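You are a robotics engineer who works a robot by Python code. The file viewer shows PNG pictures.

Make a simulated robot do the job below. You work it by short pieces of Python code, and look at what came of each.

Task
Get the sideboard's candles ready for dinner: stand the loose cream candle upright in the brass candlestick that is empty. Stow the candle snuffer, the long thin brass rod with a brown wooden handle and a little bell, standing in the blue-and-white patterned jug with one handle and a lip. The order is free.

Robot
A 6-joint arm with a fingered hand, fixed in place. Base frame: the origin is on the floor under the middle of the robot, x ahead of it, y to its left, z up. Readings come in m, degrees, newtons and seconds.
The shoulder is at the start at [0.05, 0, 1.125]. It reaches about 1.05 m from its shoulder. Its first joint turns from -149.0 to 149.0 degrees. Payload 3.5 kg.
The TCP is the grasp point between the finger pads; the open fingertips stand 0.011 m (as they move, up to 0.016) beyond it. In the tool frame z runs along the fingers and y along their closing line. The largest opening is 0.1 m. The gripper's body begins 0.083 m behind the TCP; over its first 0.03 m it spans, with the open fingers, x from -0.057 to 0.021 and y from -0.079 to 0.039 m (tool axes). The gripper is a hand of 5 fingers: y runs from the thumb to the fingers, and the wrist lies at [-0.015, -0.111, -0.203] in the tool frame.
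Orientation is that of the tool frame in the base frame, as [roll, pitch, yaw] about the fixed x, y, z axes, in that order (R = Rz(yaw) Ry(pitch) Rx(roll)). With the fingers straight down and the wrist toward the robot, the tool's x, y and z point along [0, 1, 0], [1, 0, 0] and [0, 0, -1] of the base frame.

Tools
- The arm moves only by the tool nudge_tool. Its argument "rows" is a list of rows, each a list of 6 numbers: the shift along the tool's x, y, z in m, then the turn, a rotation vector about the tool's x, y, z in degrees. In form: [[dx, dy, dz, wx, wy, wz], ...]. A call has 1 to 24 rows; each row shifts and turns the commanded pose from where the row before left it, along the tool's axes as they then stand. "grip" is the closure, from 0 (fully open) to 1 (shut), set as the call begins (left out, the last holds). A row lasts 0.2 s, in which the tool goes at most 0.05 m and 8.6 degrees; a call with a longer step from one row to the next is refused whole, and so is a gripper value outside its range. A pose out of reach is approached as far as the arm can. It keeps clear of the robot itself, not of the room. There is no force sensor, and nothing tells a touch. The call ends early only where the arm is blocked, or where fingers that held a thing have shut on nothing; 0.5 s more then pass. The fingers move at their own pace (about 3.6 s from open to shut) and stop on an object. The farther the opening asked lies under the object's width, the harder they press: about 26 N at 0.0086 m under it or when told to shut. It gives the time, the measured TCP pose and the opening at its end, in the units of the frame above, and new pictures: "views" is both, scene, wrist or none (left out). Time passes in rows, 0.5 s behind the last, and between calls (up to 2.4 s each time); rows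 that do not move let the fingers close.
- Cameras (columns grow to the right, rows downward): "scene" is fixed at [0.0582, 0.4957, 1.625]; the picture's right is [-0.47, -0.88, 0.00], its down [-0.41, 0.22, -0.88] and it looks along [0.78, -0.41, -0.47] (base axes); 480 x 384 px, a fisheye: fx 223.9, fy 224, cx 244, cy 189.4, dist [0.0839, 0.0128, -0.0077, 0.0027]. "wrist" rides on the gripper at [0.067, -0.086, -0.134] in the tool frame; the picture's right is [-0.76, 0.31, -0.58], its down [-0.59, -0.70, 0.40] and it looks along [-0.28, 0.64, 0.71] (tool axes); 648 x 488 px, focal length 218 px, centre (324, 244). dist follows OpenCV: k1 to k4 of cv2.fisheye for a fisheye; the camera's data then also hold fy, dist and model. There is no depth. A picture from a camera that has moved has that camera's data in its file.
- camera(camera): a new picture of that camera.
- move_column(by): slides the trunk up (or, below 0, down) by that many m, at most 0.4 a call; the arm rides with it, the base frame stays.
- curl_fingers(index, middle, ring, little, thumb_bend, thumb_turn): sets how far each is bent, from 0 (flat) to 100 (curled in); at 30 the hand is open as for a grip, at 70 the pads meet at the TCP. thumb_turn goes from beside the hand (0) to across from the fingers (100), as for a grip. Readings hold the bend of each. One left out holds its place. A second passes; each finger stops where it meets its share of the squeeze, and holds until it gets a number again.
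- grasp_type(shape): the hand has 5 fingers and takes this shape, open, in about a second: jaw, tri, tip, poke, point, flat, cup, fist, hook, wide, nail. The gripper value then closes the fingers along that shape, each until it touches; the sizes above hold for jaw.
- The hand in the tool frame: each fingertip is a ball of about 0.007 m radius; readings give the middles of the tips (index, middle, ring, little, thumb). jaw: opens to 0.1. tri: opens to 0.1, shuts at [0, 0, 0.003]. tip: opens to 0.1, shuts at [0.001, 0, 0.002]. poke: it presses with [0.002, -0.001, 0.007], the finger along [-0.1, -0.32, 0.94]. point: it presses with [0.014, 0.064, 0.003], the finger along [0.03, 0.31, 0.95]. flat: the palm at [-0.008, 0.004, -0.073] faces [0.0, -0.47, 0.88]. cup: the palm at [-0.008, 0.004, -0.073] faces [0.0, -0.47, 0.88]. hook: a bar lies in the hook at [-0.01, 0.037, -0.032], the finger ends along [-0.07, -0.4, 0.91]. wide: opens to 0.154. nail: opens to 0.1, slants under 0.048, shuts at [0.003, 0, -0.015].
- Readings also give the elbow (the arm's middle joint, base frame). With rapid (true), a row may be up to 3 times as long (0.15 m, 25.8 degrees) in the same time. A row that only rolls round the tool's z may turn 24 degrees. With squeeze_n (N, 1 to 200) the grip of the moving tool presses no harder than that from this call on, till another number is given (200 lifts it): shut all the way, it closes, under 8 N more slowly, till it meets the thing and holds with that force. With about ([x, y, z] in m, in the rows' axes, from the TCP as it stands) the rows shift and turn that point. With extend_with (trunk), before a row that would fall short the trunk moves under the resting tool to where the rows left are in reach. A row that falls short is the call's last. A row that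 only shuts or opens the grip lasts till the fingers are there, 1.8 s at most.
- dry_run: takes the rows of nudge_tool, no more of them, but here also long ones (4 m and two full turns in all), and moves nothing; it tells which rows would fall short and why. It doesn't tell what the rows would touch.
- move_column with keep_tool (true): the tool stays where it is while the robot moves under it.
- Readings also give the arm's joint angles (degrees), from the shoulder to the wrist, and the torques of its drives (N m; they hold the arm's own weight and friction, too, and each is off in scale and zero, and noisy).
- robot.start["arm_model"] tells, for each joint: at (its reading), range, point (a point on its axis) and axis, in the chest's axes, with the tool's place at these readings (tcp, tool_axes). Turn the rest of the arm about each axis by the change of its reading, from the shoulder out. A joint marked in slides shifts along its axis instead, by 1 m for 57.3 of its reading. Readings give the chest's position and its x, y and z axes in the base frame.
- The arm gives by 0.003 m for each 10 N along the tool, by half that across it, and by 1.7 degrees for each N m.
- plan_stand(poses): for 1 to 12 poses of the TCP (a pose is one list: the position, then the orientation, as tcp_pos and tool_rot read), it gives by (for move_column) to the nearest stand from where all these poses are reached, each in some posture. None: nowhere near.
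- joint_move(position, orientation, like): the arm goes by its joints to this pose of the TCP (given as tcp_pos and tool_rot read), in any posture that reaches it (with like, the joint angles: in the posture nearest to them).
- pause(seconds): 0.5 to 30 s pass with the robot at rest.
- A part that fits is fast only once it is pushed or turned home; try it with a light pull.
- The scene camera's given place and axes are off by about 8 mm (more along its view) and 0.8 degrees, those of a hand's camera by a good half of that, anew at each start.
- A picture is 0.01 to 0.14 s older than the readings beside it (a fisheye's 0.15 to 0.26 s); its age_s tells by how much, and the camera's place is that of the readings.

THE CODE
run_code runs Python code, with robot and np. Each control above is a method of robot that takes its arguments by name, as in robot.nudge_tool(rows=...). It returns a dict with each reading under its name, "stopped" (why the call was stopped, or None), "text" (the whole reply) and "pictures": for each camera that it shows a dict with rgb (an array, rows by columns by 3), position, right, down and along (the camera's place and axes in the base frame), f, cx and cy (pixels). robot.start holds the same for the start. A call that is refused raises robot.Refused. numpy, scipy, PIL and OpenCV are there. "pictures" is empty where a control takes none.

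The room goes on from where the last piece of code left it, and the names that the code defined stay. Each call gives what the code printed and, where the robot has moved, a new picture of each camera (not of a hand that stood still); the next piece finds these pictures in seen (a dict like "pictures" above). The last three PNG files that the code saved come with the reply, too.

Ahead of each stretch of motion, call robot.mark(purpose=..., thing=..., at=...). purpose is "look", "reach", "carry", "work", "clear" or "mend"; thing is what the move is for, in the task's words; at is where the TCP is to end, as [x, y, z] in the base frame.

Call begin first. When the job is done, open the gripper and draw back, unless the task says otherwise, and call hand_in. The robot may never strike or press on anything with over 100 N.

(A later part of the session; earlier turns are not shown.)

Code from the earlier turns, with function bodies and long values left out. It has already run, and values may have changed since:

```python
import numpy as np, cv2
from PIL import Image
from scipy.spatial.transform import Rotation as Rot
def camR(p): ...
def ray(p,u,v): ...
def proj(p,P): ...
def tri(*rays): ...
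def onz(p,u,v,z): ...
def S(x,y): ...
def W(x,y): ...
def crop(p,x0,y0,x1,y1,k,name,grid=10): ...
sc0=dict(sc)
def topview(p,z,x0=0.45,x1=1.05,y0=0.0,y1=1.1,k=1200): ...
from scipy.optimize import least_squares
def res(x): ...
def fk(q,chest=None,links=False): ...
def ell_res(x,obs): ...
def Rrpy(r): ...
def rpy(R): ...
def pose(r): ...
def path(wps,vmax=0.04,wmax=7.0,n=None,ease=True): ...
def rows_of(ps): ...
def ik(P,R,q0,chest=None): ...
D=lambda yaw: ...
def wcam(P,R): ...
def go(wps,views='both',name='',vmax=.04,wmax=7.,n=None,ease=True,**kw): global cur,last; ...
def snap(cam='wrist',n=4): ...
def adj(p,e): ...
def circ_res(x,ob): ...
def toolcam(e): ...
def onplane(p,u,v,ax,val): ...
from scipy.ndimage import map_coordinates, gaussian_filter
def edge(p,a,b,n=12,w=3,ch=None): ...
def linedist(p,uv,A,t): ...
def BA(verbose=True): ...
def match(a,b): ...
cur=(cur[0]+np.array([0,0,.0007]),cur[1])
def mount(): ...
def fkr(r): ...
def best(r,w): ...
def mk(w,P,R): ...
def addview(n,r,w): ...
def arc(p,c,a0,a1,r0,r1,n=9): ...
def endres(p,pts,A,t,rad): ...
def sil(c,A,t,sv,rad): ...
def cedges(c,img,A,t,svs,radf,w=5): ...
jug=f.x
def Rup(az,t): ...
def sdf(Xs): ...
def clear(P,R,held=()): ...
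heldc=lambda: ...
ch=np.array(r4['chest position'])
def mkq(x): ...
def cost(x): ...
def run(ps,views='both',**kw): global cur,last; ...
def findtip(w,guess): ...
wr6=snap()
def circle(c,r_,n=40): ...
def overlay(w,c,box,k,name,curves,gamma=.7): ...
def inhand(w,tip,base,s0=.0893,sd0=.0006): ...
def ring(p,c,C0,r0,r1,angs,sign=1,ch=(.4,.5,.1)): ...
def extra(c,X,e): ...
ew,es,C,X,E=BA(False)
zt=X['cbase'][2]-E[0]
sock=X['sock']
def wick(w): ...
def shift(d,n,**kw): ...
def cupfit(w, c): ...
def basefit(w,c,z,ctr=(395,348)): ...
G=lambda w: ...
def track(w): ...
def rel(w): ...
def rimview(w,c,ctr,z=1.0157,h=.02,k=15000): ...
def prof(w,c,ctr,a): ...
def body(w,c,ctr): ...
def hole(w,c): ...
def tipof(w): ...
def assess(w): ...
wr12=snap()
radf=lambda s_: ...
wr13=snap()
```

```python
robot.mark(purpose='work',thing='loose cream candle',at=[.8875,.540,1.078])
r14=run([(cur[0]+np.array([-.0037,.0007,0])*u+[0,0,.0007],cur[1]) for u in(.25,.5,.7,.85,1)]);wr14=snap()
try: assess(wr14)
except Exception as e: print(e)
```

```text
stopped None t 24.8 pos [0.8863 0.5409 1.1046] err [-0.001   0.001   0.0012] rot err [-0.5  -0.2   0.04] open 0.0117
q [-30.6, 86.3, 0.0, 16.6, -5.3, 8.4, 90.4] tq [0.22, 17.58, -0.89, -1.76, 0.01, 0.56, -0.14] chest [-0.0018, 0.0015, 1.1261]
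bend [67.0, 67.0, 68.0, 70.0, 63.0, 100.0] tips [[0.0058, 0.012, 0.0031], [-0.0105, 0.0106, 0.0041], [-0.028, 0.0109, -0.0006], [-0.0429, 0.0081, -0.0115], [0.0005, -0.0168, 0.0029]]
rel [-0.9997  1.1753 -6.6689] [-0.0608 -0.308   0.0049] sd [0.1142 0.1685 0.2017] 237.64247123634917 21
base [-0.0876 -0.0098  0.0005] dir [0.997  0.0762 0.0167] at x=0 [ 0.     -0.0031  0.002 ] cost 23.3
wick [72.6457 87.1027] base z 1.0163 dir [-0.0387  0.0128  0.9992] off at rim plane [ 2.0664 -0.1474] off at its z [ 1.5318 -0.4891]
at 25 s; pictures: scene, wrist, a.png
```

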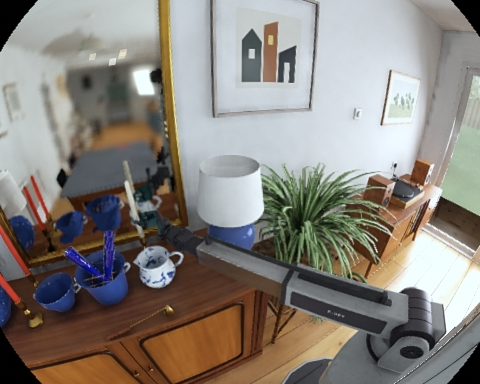

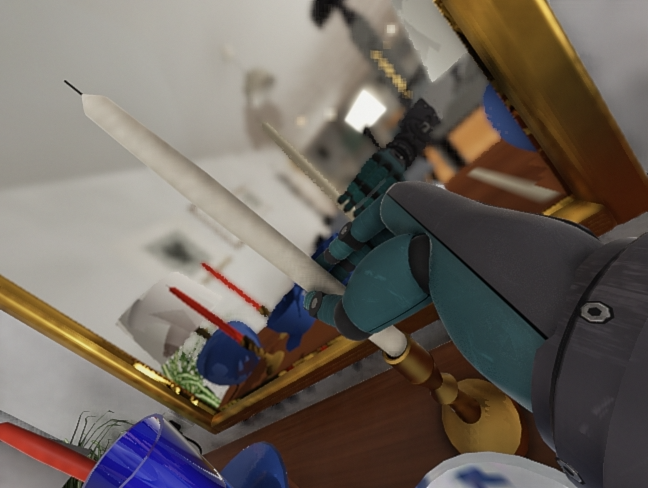

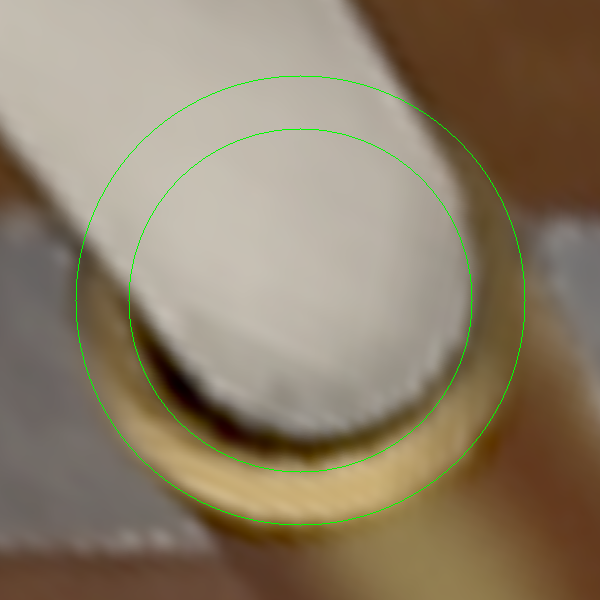

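```python
print(cur[0])
r15=run([(cur[0]+np.array([-.0006,.0001,.0025])*u,cur[1]) for u in(.5,.8,1)]);wr15=snap()
try: assess(wr15)
except Exception as e: print(e)
```

```text
[0.8873 0.5399 1.1034]
stopped None t 25.5 pos [0.8861 0.5401 1.105 ] err [-0.0006  0.0001 -0.0009] rot err [-0.45 -0.01 -0.06] open 0.0117
q [-30.7, 86.4, 0.0, 16.5, -4.8, 8.1, 90.0] tq [0.4, 22.0, -0.87, -1.45, 0.14, 1.43, -0.08] chest [-0.0015, 0.0017, 1.126]
bend [67.0, 67.0, 68.0, 70.0, 63.0, 100.0] tips [[0.0058, 0.012, 0.0031], [-0.0105, 0.0106, 0.0041], [-0.028, 0.0109, -0.0006], [-0.0429, 0.0081, -0.0115], [0.0005, -0.0168, 0.0029]]
rel [-2.0546  1.2367 -5.6543] [-0.1243  0.1746  0.0189] sd [0.1318 0.1125 0.1305] 34.5309562282202 14
base [-0.0889 -0.0122 -0.0024] dir [0.9936 0.1023 0.0471] at x=0 [ 0.     -0.003   0.0019] cost 42.1
wick [76.3255 87.6873] base z 1.0157 dir [0.0054 0.0324 0.9995] off at rim plane [-3.801  -1.3768] off at its z [-3.8127 -1.3846]
at 26 s; pictures: scene, wrist, a.png
```

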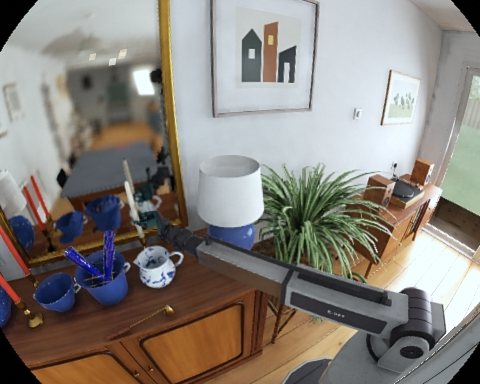

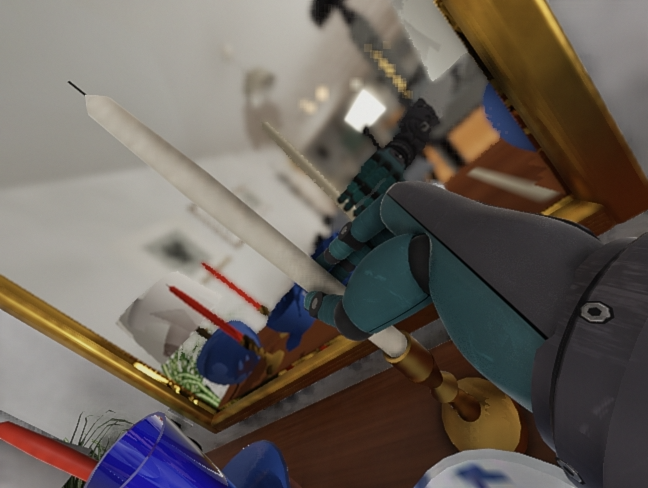

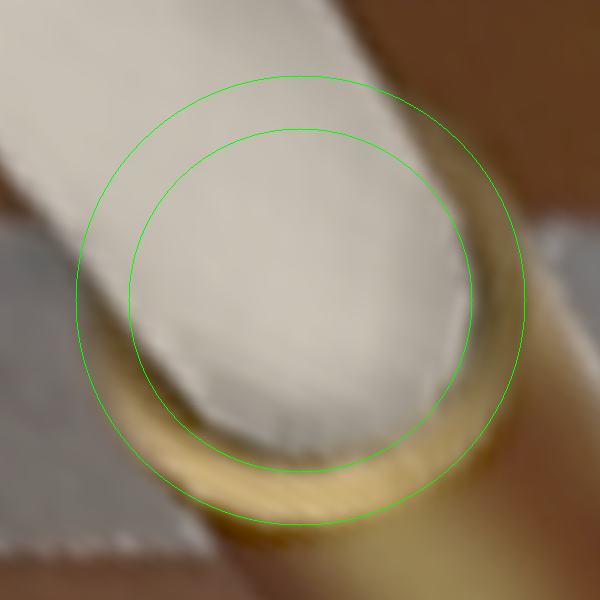

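```python
def arc(p,c,a0,a1,r0,r1,n=9):
    g=gaussian_filter(p['rgb'].astype(float)@np.array([-.3,0,1.]),.6);out=[]
    for a in np.radians(np.linspace(a0,a1,n)):
        ss=np.arange(r0-1,r1,.1);pr=map_coordinates(g,[c[1]+ss*np.sin(a),c[0]+ss*np.cos(a)],order=3);gr=np.gradient(pr)
        loc=[i for i in range(1,len(gr)-1) if gr[i]<=gr[i-1] and gr[i]<=gr[i+1] and gr[i]<.5*gr.min()]
        k=ss[loc[0] if loc else np.argmin(gr)];out.append((c[0]+k*np.cos(a),c[1]+k*np.sin(a)))
    return out
def assess(w):
    wk=wick(w);g=(395.3-.06*(wk[0]-86),348+.17*(wk[0]-86))
    P,R=rel(w);a,t=inhand(w,tipof(w),g);c=adj(mk(w,P,R),ew);h=hole(w,c);B=P+R@a
    print('   wick',wk,'base z',B[2].round(4),'dir',R@t,'off at rim plane',(basefit(w,c,1.0157,g)-h)*1e3)
    Image.fromarray(rimview(w,c,h)).save('a.png');return B,h
assess(wr15)
r16=run([(cur[0]+np.array([-.0011,.0007,-.0001])*u,cur[1]) for u in(.5,1)]);wr16=snap()
try: assess(wr16)
except Exception as e: print(e)
```

```text
rel [-2.0546  1.2367 -5.6543] [-0.1243  0.1746  0.0189] sd [0.1318 0.1125 0.1305] 34.5309562282202 14
base [-0.0881 -0.0095  0.0003] dir [0.9966 0.0797 0.0188] at x=0 [ 0.     -0.0025  0.0019] cost 29.4
   wick [76.3255 87.6873] base z 1.0168 dir [-0.0263  0.0146  0.9995] off at rim plane [ 0.8334 -0.6488]
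stopped None t 26.1 pos [0.8856 0.5406 1.1057] err [-0.     -0.0001 -0.0001] rot err [-0.45 -0.01 -0.16] open 0.0115
q [-30.7, 86.4, 0.0, 16.5, -4.4, 8.1, 89.6] tq [0.01, 22.03, -0.97, -1.1, 0.14, 1.55, -0.03] chest [-0.0014, 0.0017, 1.1261]
bend [67.0, 67.0, 68.0, 70.0, 63.0, 100.0] tips [[0.0058, 0.012, 0.0031], [-0.0108, 0.011, 0.0041], [-0.028, 0.0109, -0.0006], [-0.0429, 0.0081, -0.0115], [0.0005, -0.0168, 0.0029]]
rel [-2.8796  1.8571 -5.661 ] [-0.0975  0.0541 -0.0068] sd [0.1021 0.0858 0.1329] 82.11172858349877 15
base [-0.0882 -0.0095  0.0005] dir [0.9967 0.0791 0.0162] at x=0 [ 0.     -0.0025  0.0019] cost 25.7
   wick [76.059  86.9973] base z 1.0167 dir [-0.0299  0.0119  0.9995] off at rim plane [ 0.2535 -0.0537]
at 26 s; pictures: scene, wrist, a.png
```

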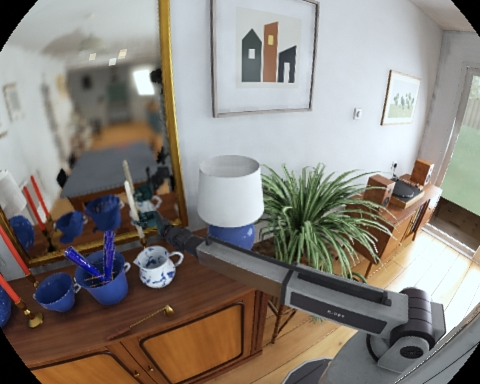

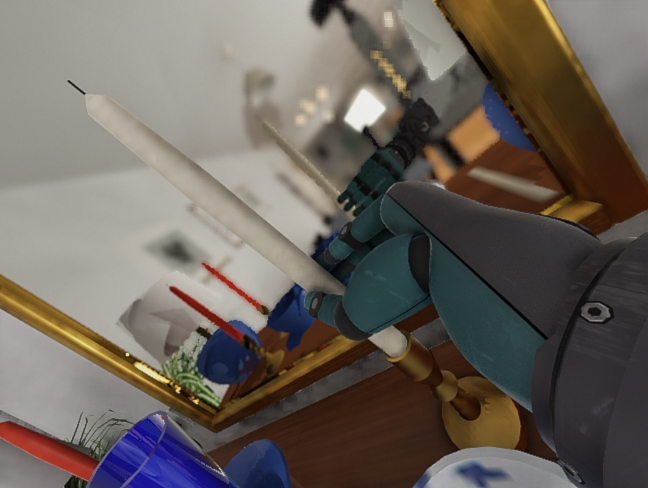

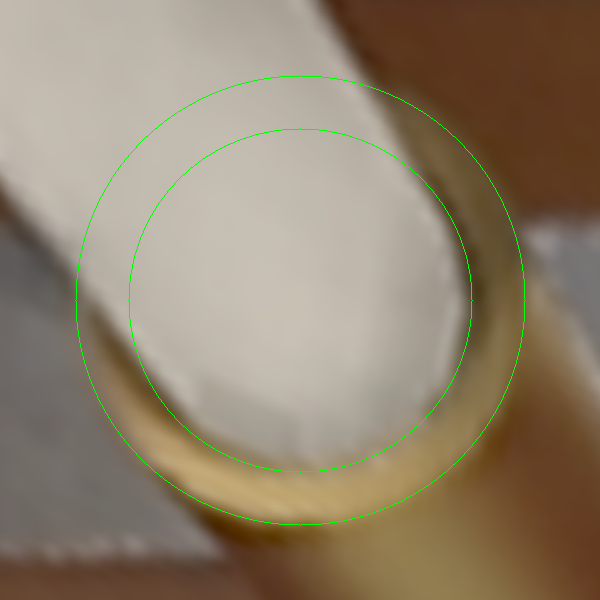

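```python
r17=run([(cur[0]+np.array([0,0,-.004])*u,cur[1]) for u in(.15,.5,1)]);wr17=snap()
print(wick(wr17))
try: assess(wr17)
except Exception as e: print(e)
```

```text
stopped None t 27.2 pos [0.8851 0.5408 1.1023] err [-0.0005  0.0001  0.0005] rot err [-0.45 -0.01 -0.16] open 0.0115
q [-30.8, 86.1, 0.0, 16.5, -4.1, 8.4, 89.3] tq [0.63, 21.17, -0.82, -1.44, 0.0, 1.48, 0.03] chest [-0.0014, 0.0017, 1.1261]
bend [67.0, 67.0, 68.0, 70.0, 63.0, 100.0] tips [[0.0058, 0.012, 0.0031], [-0.0108, 0.011, 0.0041], [-0.028, 0.0109, -0.0006], [-0.0429, 0.0081, -0.0115], [0.0005, -0.0168, 0.0029]]
[75.4002 87.7248]
rel [-2.9892  2.3281 -9.249 ] [-0.0954  0.0412 -0.0078] sd [0.1007 0.0835 0.1109] 296.6903749838248 16
base [-0.0836 -0.0098 -0.0011] dir [0.995  0.0909 0.0405] at x=0 [ 0.     -0.0022  0.0023] cost 22.0
   wick [75.4002 87.7248] base z 1.0177 dir [-0.0101  0.03    0.9995] off at rim plane [-1.3578 -0.0065]
at 27 s; pictures: scene, wrist, a.png
```

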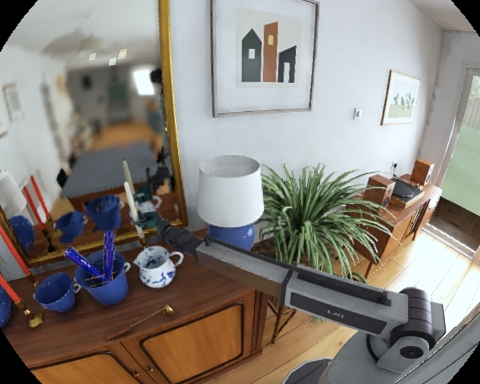

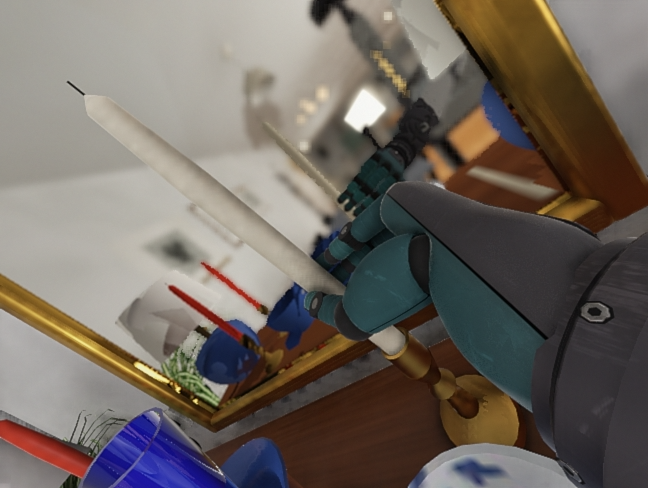

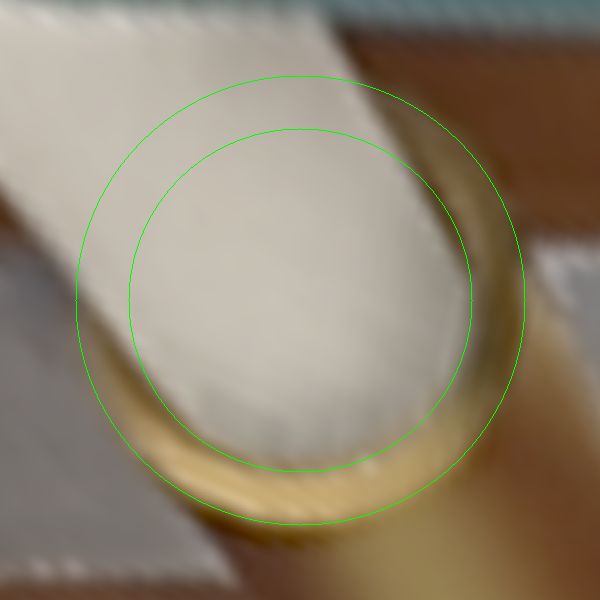

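```python
robot.mark(purpose='work',thing='loose cream candle',at=[.8883,.539,1.078])
r18=run([(cur[0]+np.array(d),cur[1]) for d in([.001,-.0006,-.002],[.0022,-.0013,-.005],[.0027,-.0016,-.009],[.0027,-.0016,-.013],[.0027,-.0016,-.017])]);wr18=snap()
print(wick(wr18))
if r18['joint torques'][1]>19.5:
    r18=shift([0,0,-.006],2);wr18=snap();print(wick(wr18))
c18=adj(mk(wr18,*best(r18,wr18)),ew)
overlay(wr18,c18,(340,290,560,480),6,'b.png',[circle(sock,.015),circle([*sock[:2],E[8]],E[9]),circle(jug[:3],jug[3],120)],gamma=.6)
crop(snap('scene'),100,150,220,290,8,'a.png');
```

```text
stopped None t 28.5 pos [0.8865 0.5395 1.0854] err [-0.0018  0.0004  0.0006] rot err [-0.43 -0.01 -0.16] open 0.0108
q [-30.5, 84.8, 0.0, 16.7, -4.8, 9.7, 90.1] tq [0.45, 21.69, -0.82, -1.87, 0.11, 1.54, -0.06] chest [-0.0014, 0.0017, 1.1261]
bend [67.0, 67.0, 68.0, 70.0, 63.0, 100.0] tips [[0.0058, 0.012, 0.0031], [-0.0121, 0.0111, 0.0046], [-0.0281, 0.0101, -0.0005], [-0.0429, 0.0081, -0.0115], [0.0005, -0.0168, 0.0029]]
[85.2584 85.6913]
stopped None t 29.1 pos [0.886  0.54   1.0796] err [-0.0023  0.0009  0.0008] rot err [-0.43 -0.01 -0.16] open 0.0108
q [-30.5, 84.5, 0.0, 16.7, -4.8, 10.1, 90.1] tq [0.6, 19.58, -0.94, -2.46, 0.0, 1.05, -0.05] chest [-0.0015, 0.0017, 1.1261]
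bend [67.0, 67.0, 68.0, 70.0, 63.0, 100.0] tips [[0.0058, 0.012, 0.0031], [-0.0121, 0.0111, 0.0046], [-0.0281, 0.0101, -0.0005], [-0.0429, 0.0081, -0.0115], [0.0005, -0.0168, 0.0029]]
[85.691  84.5886]
at 29 s; pictures: scene, wrist, b.png, a.png
```

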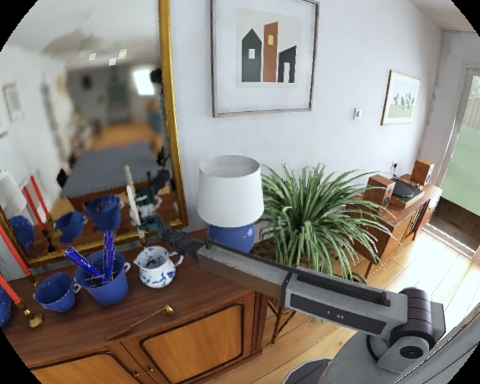

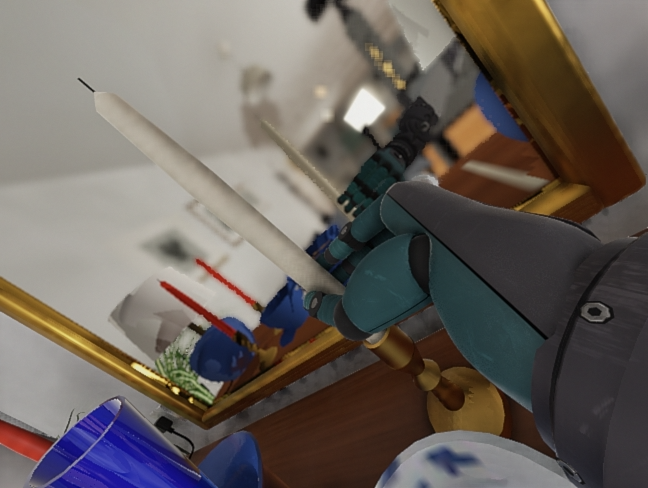

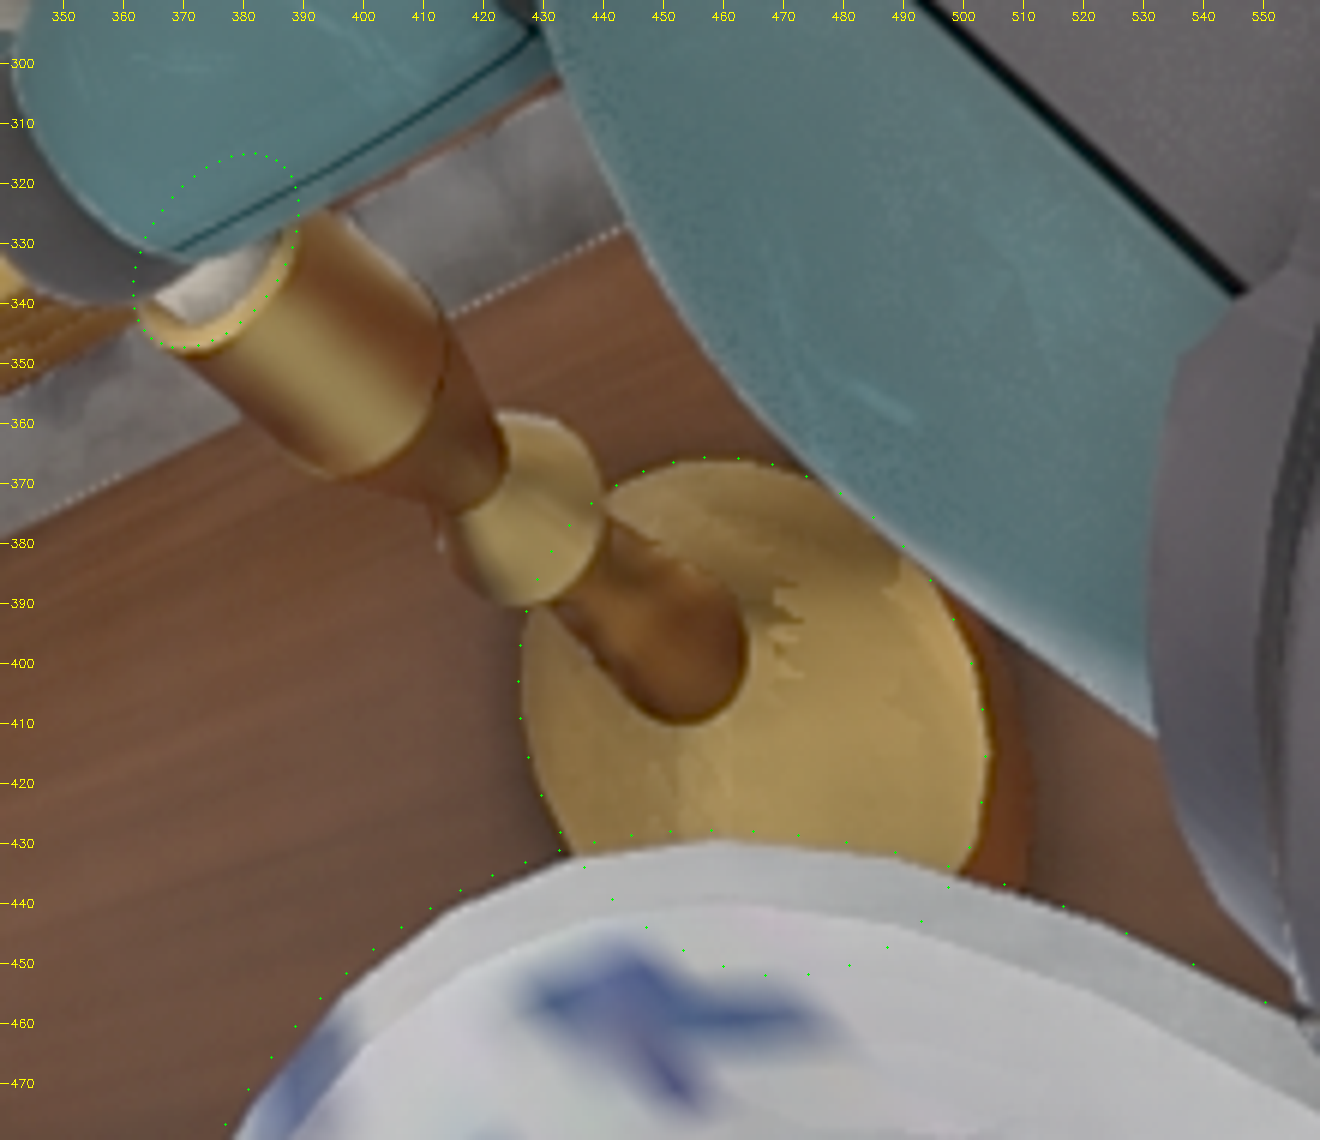

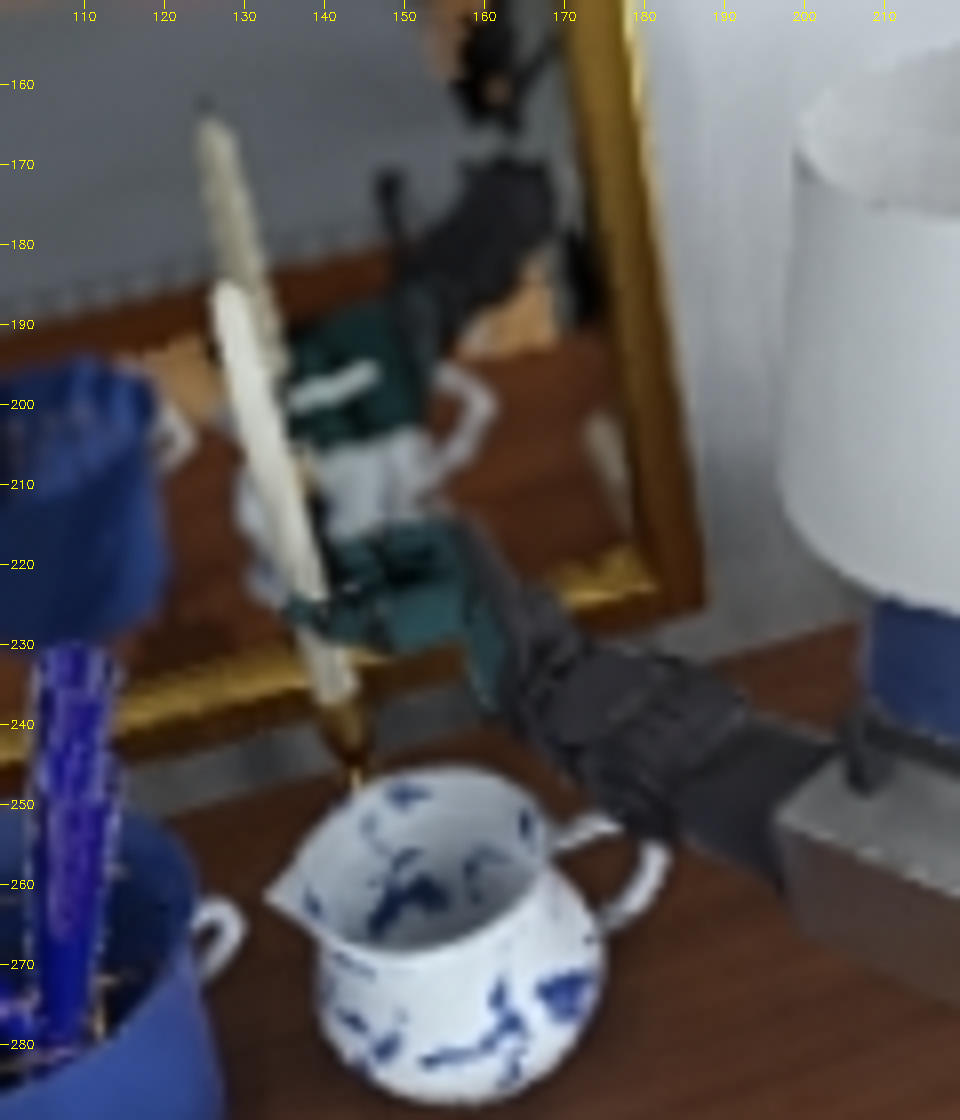

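```python
robot.mark(purpose='work',thing='loose cream candle',at=(cur[0]+[0,0,-.003]).tolist())
r19=shift([0,0,-.003],2);wr19=snap();print(wick(wr19))
print('flute1',tri(ray(C['w6'],244,380),ray(C['s'],109,232.5)))
crop(sc0,40,215,150,320,10,'a.png');crop(wr6,0,330,400,488,3,'b.png',20);crop(sc0,98,298,180,346,16,'c.png',5);
bk=[(75.5,276),(80,264),(92,254),(113,250),(121,253.5),(124.5,262),(121,272),(112,281),(99,286.5),(86,286),(78,282)]
bk6=[W(600,772),W(640,792),W(668,840),W(678,900),W(675,960),W(470,880),W(450,925)]
f=least_squares(circ_res,[.75,.73,1.05,.1],args=([(C['s'],bk),(C['w6'],bk6)],));print('bucket',f.x,np.abs(f.fun).max());buck=f.x
```

```text
stopped None t 29.8 pos [0.8882 0.5388 1.0782] err [-0.0001 -0.0003  0.0024] rot err [-0.32 -0.36 -0.05] open 0.0108
q [-30.5, 84.3, 0.0, 16.7, -4.8, 10.5, 90.0] tq [0.19, 13.43, -0.97, -3.02, -0.15, -0.28, -0.34] chest [-0.0005, 0.0012, 1.1246]
bend [67.0, 67.0, 68.0, 70.0, 63.0, 100.0] tips [[0.0058, 0.012, 0.0031], [-0.0121, 0.0111, 0.0046], [-0.0281, 0.0101, -0.0005], [-0.0429, 0.0081, -0.0115], [0.0015, -0.0168, 0.0037]]
[87.0553 83.3983]
flute1 (array([0.7875, 0.6486, 1.1357]), [0.002, 0.002])
bucket [0.7462 0.7214 1.0277 0.097 ] 0.005575034969799095
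at 30 s; pictures: scene, wrist, a.png, b.png, c.png
```

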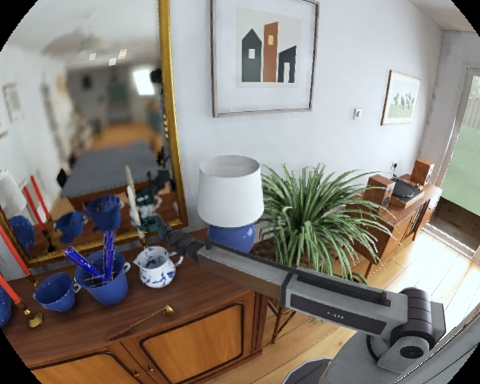

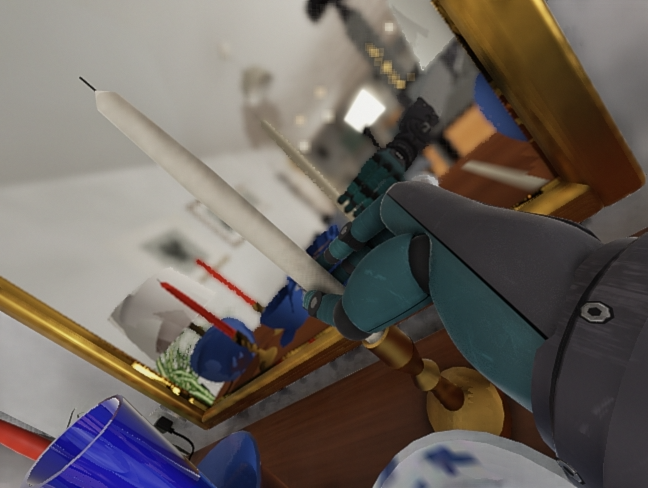

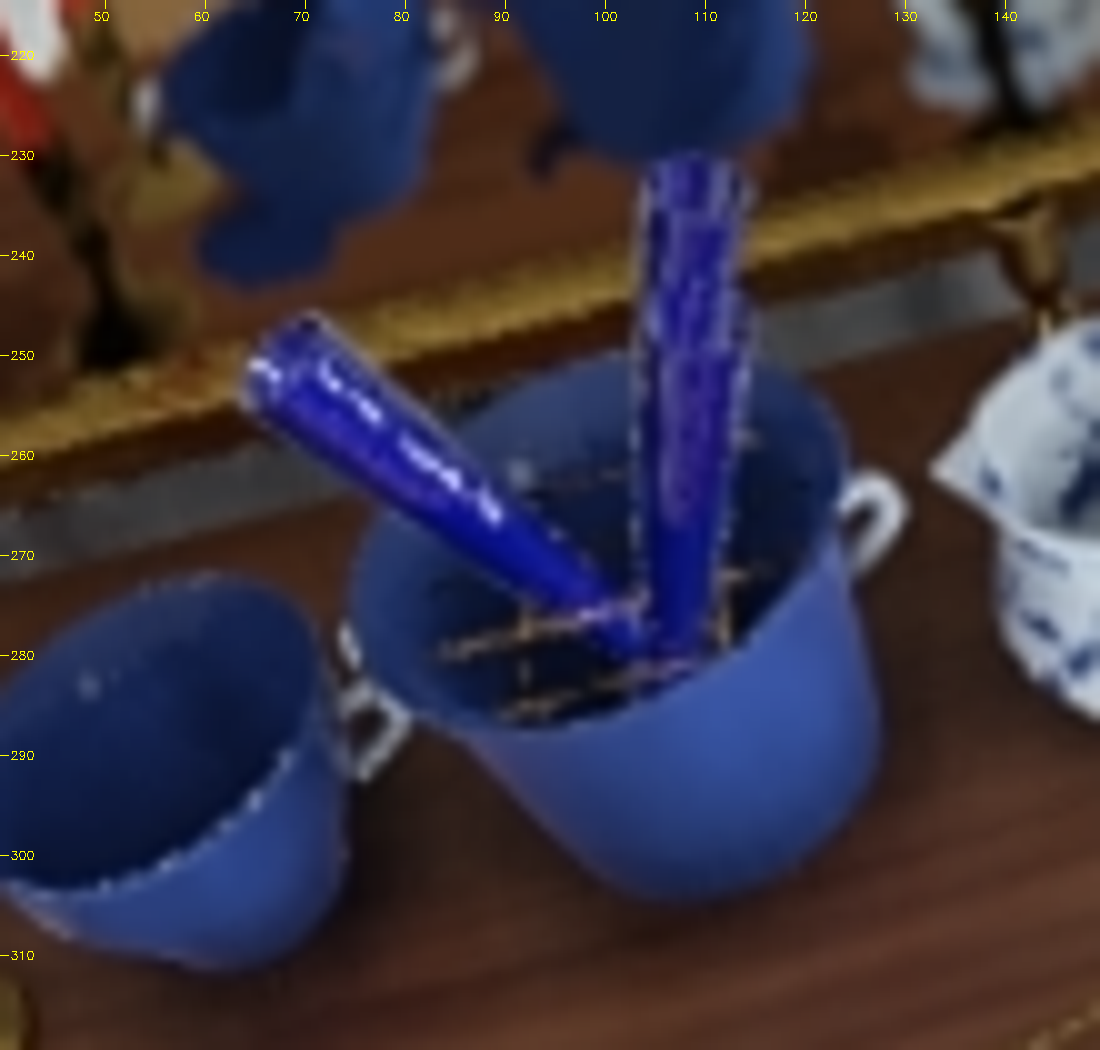

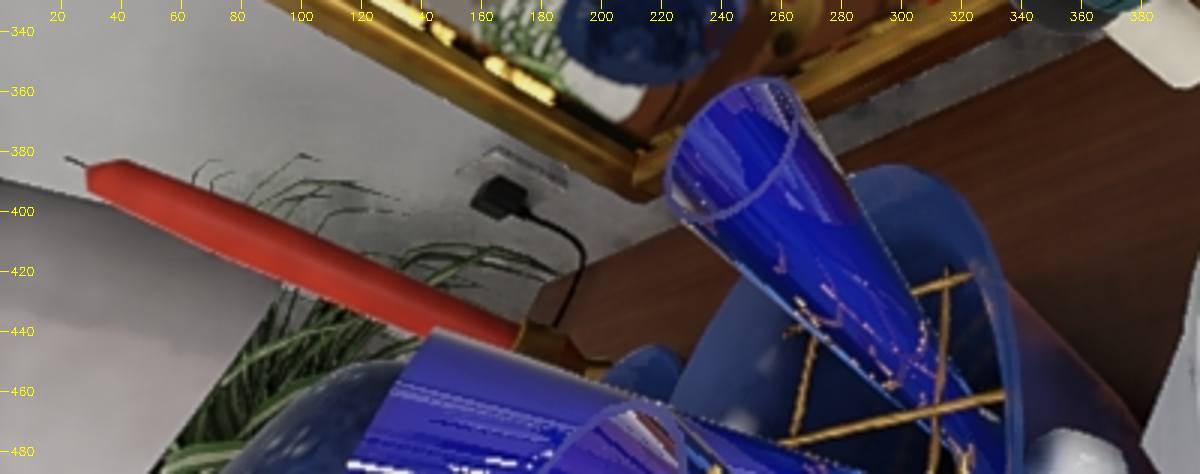

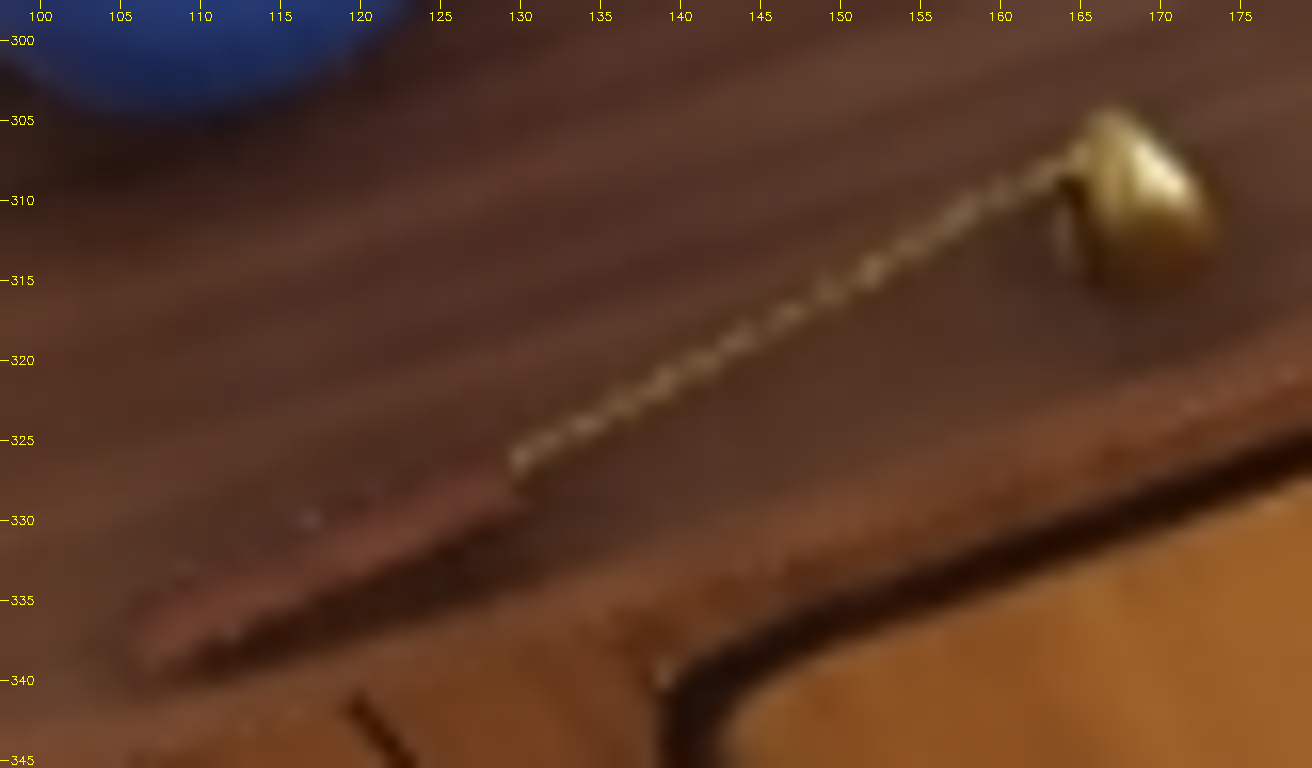

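```python
fl=np.array([[.7875,.6486,1.136],onz(C['s'],108.3,248,1.136),onz(C['s'],68.5,251,1.136)]);print(fl)
hE=onz(C['s'],106.5,337.7,zt+.007);hJ=onz(C['s'],129,327,zt+.019);bT=X['belltop'];print(hE,hJ,bT)
sdf0=sdf
def seg(Xs,a,b):
    t=np.clip((Xs-a)@(b-a)/((b-a)@(b-a)),0,1);return np.linalg.norm(Xs-a-t[:,None]*(b-a),axis=1)
def sdf(Xs):
    o=sdf0(Xs)
    o['bucket']=np.hypot(np.maximum(0,np.hypot(*(Xs[:,:2]-buck[:2]).T)-np.interp(Xs[:,2],[.885,1.03],[.07,.1])),np.maximum(0,Xs[:,2]-1.03))
    o['flutes']=np.min([seg(Xs,np.array([.746,.72,.95]),f_) for f_ in fl],0)-.024
    o['candle']=seg(Xs,sock,sock+[0,0,.255])-.012
    return o
def handopen(g):
    y=g/2+.007
    return [((.006,y,.004),.008),((-.011,y,.004),.008),((-.027,y,0),.008),((-.043,y,-.013),.008),((0,-y,.003),.01),((0,-y-.008,-.022),.011),((.008,.02+.55*y,-.034),.01),((-.011,.022+.55*y,-.035),.01),((-.045,.015+.55*y,-.045),.01),
      ((.011,.022,-.082),.015),((-.01,.026,-.082),.014),((-.028,.024,-.082),.014),((-.046,.015,-.088),.013),((-.04,-.015,-.105),.018),((-.035,-.04,-.125),.02),((0,-.047,-.05),.013),((0,-.045,-.08),.02),
      ((.07,-.093,-.142),.025),((-.015,-.111,-.203),.046),((-.015,-.075,-.155),.029),((-.015,-.055,-.128),.029)]
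hand=handopen(.06);Bc=np.array([c for c,_ in hand]);Br=np.array([r_ for _,r_ in hand])
syaw=np.degrees(np.arctan2(*(hE-bT)[1::-1]));print('yaw',syaw)
back=-np.array([np.cos(np.radians(50)),np.sin(np.radians(50)),0])
rel0=(cur[0]+[0,0,.004],cur[1])
q0=ik(*rel0,r19['joint angles'],ch);qa=ik(rel0[0]+back*.045+[0,0,.008],cur[1],q0,ch)
Ppre=np.array([.54,.685,.975]);Rpre=D(syaw);qf=ik(Ppre,Rpre,[-60,93,0,16,-30,-75,60],ch);print(q0,qa,qf)
print(ik(np.array([.547,.69,.9]),Rpre,qf,ch))
tk=[0,3,7,11,15,19];ta=np.r_[0,.6,1.7,np.arange(3,17),17.1,18,18.7,19]
f=least_squares(cost,np.array([[-33,88,9,-10,-5,85],[-40,92,7,-20,-30,78],[-52,94,11,-27,-55,68]]).ravel(),max_nfev=20)
qs=mkq(f.x);pp=[fk(q_,ch) for q_ in qs];pp=[(P,Rot.from_matrix(R).as_matrix()) for P,R in pp]
for q_,(P,R) in zip(qs,pp): print(P.round(3),q_[3:].round(),clear(P,R))
rw=np.array(rows_of(pp));print(np.linalg.norm(rw[:,:3],axis=1).max(),np.linalg.norm(rw[:,3:],axis=1).max())
print(robot.dry_run(rows=rows_of([cur]+pp))['text'])
```

```text
[[0.7875 0.6486 1.136 ]
 [0.702  0.6521 1.136 ]
 [0.7414 0.7981 1.136 ]]
[0.5354 0.7581 0.891 ] [0.5434 0.6701 0.903 ] [0.5636 0.5233 0.9241]
yaw 96.86031748467752
[-30.5391  84.3674   0.      16.7594  -4.8914  10.3433  90.3904] [-29.3565  84.6677   0.      14.3044 -11.6711  10.2161  97.1661] [-59.8461  94.0163   0.      16.0841 -30.312  -72.2138  56.7724]
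[-59.5813  88.3773   0.      16.4444 -31.2897 -67.2336  59.607 ]
[0.888 0.539 1.08 ] [17. -5. 10. 90.] {'hand': [('candle', 0.012), ('wall', 0.017)]}
[0.884 0.53  1.082] [16. -7. 10. 93.] {'hand': [('candle', 0.014), ('wall', 0.021)]}
[0.874 0.516 1.086] [15. -9. 10. 96.] {'hand': [('candle', 0.023), ('wall', 0.031)]}
[0.859 0.505 1.088] [ 14. -12.  10.  97.] {'hand': [('candle', 0.028), ('handle', 0.042)]}
[0.846 0.499 1.087] [ 13. -13.  10.  96.] {'hand': [('candle', 0.033), ('handle', 0.041)]}
[0.831 0.494 1.085] [ 13. -14.  10.  95.] {'hand': [('candle', 0.041), ('handle', 0.043)]}
[0.817 0.49  1.082] [ 12. -15.   9.  92.] {'hand': [('shade', 0.046), ('handle', 0.047)]}
[0.804 0.487 1.078] [ 11. -16.   8.  90.] {'hand': [('handle', 0.047), ('shade', 0.049)]}
[0.788 0.491 1.077] [ 10. -17.   5.  87.] {'hand': [('jug', 0.049), ('handle', 0.052)]}
[0.766 0.502 1.079] [  9. -18.  -1.  84.] {'hand': [('jug', 0.044), ('handle', 0.062)]}
[0.742 0.517 1.08 ] [  9. -19.  -9.  80.] {'hand': [('jug', 0.048), ('handle', 0.063)]}
[0.72  0.531 1.077] [  9. -21. -17.  77.] {'hand': [('jug', 0.049), ('handle', 0.067)]}
[0.698 0.548 1.072] [  9. -22. -24.  74.] {'hand': [('jug', 0.048), ('handle', 0.076)]}
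[0.673 0.567 1.068] [  9. -23. -32.  71.] {'hand': [('jug', 0.047), ('flutes', 0.064)]}
[0.645 0.585 1.061] [  9. -24. -40.  68.] {'hand': [('jug', 0.044), ('bucket', 0.053)]}
[0.617 0.6   1.047] [ 10. -25. -47.  66.] {'hand': [('bucket', 0.045), ('jug', 0.048)]}
[0.594 0.615 1.03 ] [ 11. -26. -54.  63.] {'hand': [('bucket', 0.044), ('jug', 0.062)]}
[0.573 0.637 1.012] [ 12. -28. -61.  61.] {'hand': [('bucket', 0.052), ('flutes', 0.08)]}
[0.557 0.659 0.996] [ 14. -29. -66.  59.] {'hand': [('bucket', 0.051), ('flutes', 0.094)]}
[0.545 0.677 0.982] [ 15. -30. -70.  57.] {'hand': [('bucket', 0.058), ('table', 0.084)]}
[0.54  0.685 0.975] [ 16. -30. -72.  57.] {'hand': [('bucket', 0.062), ('table', 0.078)]}
0.03556700620097665 8.201119934563184
every row is in reach
fingertips at the last pose, as now bent (base frame): [[0.55, 0.692, 0.972], [0.552, 0.674, 0.971], [0.552, 0.658, 0.975], [0.552, 0.643, 0.987], [0.522, 0.684, 0.972]]
at 30 s; pictures: scene, wrist
```

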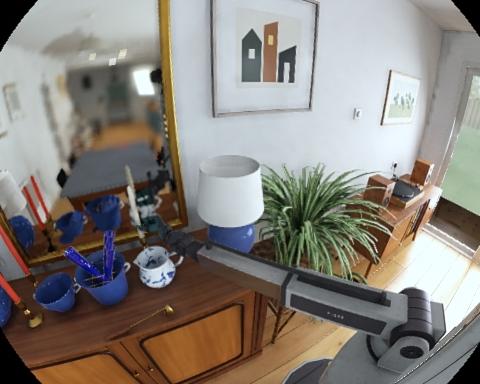

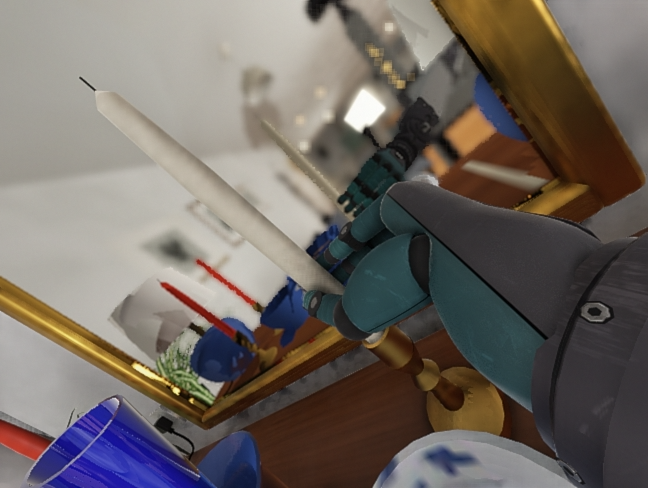

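```python
robot.mark(purpose='clear',thing='loose cream candle',at=pp[7][0].tolist())
r20=run([pp[0],pp[0]],views='wrist',grip=0.4);print(wick(r20['pictures']['wrist']))
if r20['opening']<.05:
    r20=run([pp[0]]*3,views='wrist')
assert r20['opening']>.05
Image.fromarray(r20['pictures']['wrist']['rgb']).save('c.png')
r21=run(pp[1:8],views='wrist');wr21=r21['pictures']['wrist'];Image.fromarray(wr21['rgb']).resize((1296,976),Image.LANCZOS).save('b.png')
assert r21['stopped'] is None
robot.mark(purpose='reach',thing='candle snuffer',at=[.542,.69,.9])
r22=run(pp[8:],grip=0.58);wr22=snap();sc22=snap('scene')
Image.fromarray(wr22['rgb']).resize((1296,976),Image.LANCZOS).save('a.png')
```

```text
stopped None t 30.6 pos [0.8878 0.5397 1.0804] err [-0.0005  0.0006  0.0006] rot err [-0.57 -0.08 -0.07] open 0.0166
q [-30.5, 84.5, 0.0, 16.7, -5.0, 10.0, 90.2] tq [0.74, 21.91, -0.91, -2.36, -0.02, 1.33, -0.03] chest [0.0, 0.0016, 1.1244]
bend [65.0, 65.0, 66.0, 69.0, 61.0, 100.0] tips [[0.0055, 0.0156, 0.0029], [-0.0119, 0.0128, 0.0041], [-0.0275, 0.0122, -0.0001], [-0.0428, 0.0098, -0.0114], [0.0006, -0.0198, 0.0031]]
[88.0939 85.5276]
stopped None t 31.7 pos [0.8879 0.5396 1.0806] err [-0.0004  0.0005  0.0008] rot err [-0.57 -0.08 -0.17] open 0.0601
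q [-30.5, 84.5, 0.0, 16.7, -5.0, 10.0, 90.2] tq [0.55, 21.25, -0.84, -2.04, 0.05, 1.39, -0.08] chest [0.0, 0.0016, 1.1244]
bend [46.0, 46.0, 46.0, 46.0, 46.0, 100.0] tips [[0.0061, 0.0372, 0.0041], [-0.0105, 0.0373, 0.0041], [-0.028, 0.037, 0.0], [-0.0428, 0.0389, -0.0136], [0.0, -0.037, 0.0031]]
stopped None t 33.5 pos [0.8031 0.4863 1.0791] err [-0.0009 -0.0004  0.0009] rot err [-0.15 -0.23 -0.18] open 0.0597
q [-29.9, 84.7, 0.0, 11.0, -15.2, 8.4, 89.1] tq [0.17, 19.35, -0.89, -2.11, 0.02, 1.3, -0.03] chest [-0.0002, 0.0014, 1.1244]
bend [46.0, 46.0, 46.0, 46.0, 46.0, 100.0] tips [[0.0061, 0.0372, 0.0041], [-0.0105, 0.0373, 0.0041], [-0.028, 0.037, 0.0], [-0.0428, 0.0389, -0.0136], [0.0, -0.037, 0.0031]]
stopped None t 37.3 pos [0.5397 0.6851 0.9745] err [-0.0003  0.0001 -0.0005] rot err [-0.08 -0.21 -0.26] open 0.0425
q [-59.8, 94.0, 0.0, 16.0, -30.5, -72.1, 57.0] tq [0.12, 21.13, -0.73, 2.88, -0.58, 0.56, -0.01] chest [0.0, 0.003, 1.1244]
bend [54.0, 54.0, 53.0, 55.0, 53.0, 100.0] tips [[0.0049, 0.0285, 0.0043], [-0.0109, 0.0276, 0.0028], [-0.0287, 0.0298, 0.0004], [-0.0437, 0.03, -0.0124], [0.0006, -0.0294, 0.003]]
at 37 s; pictures: scene, wrist, c.png, b.png, a.png
```

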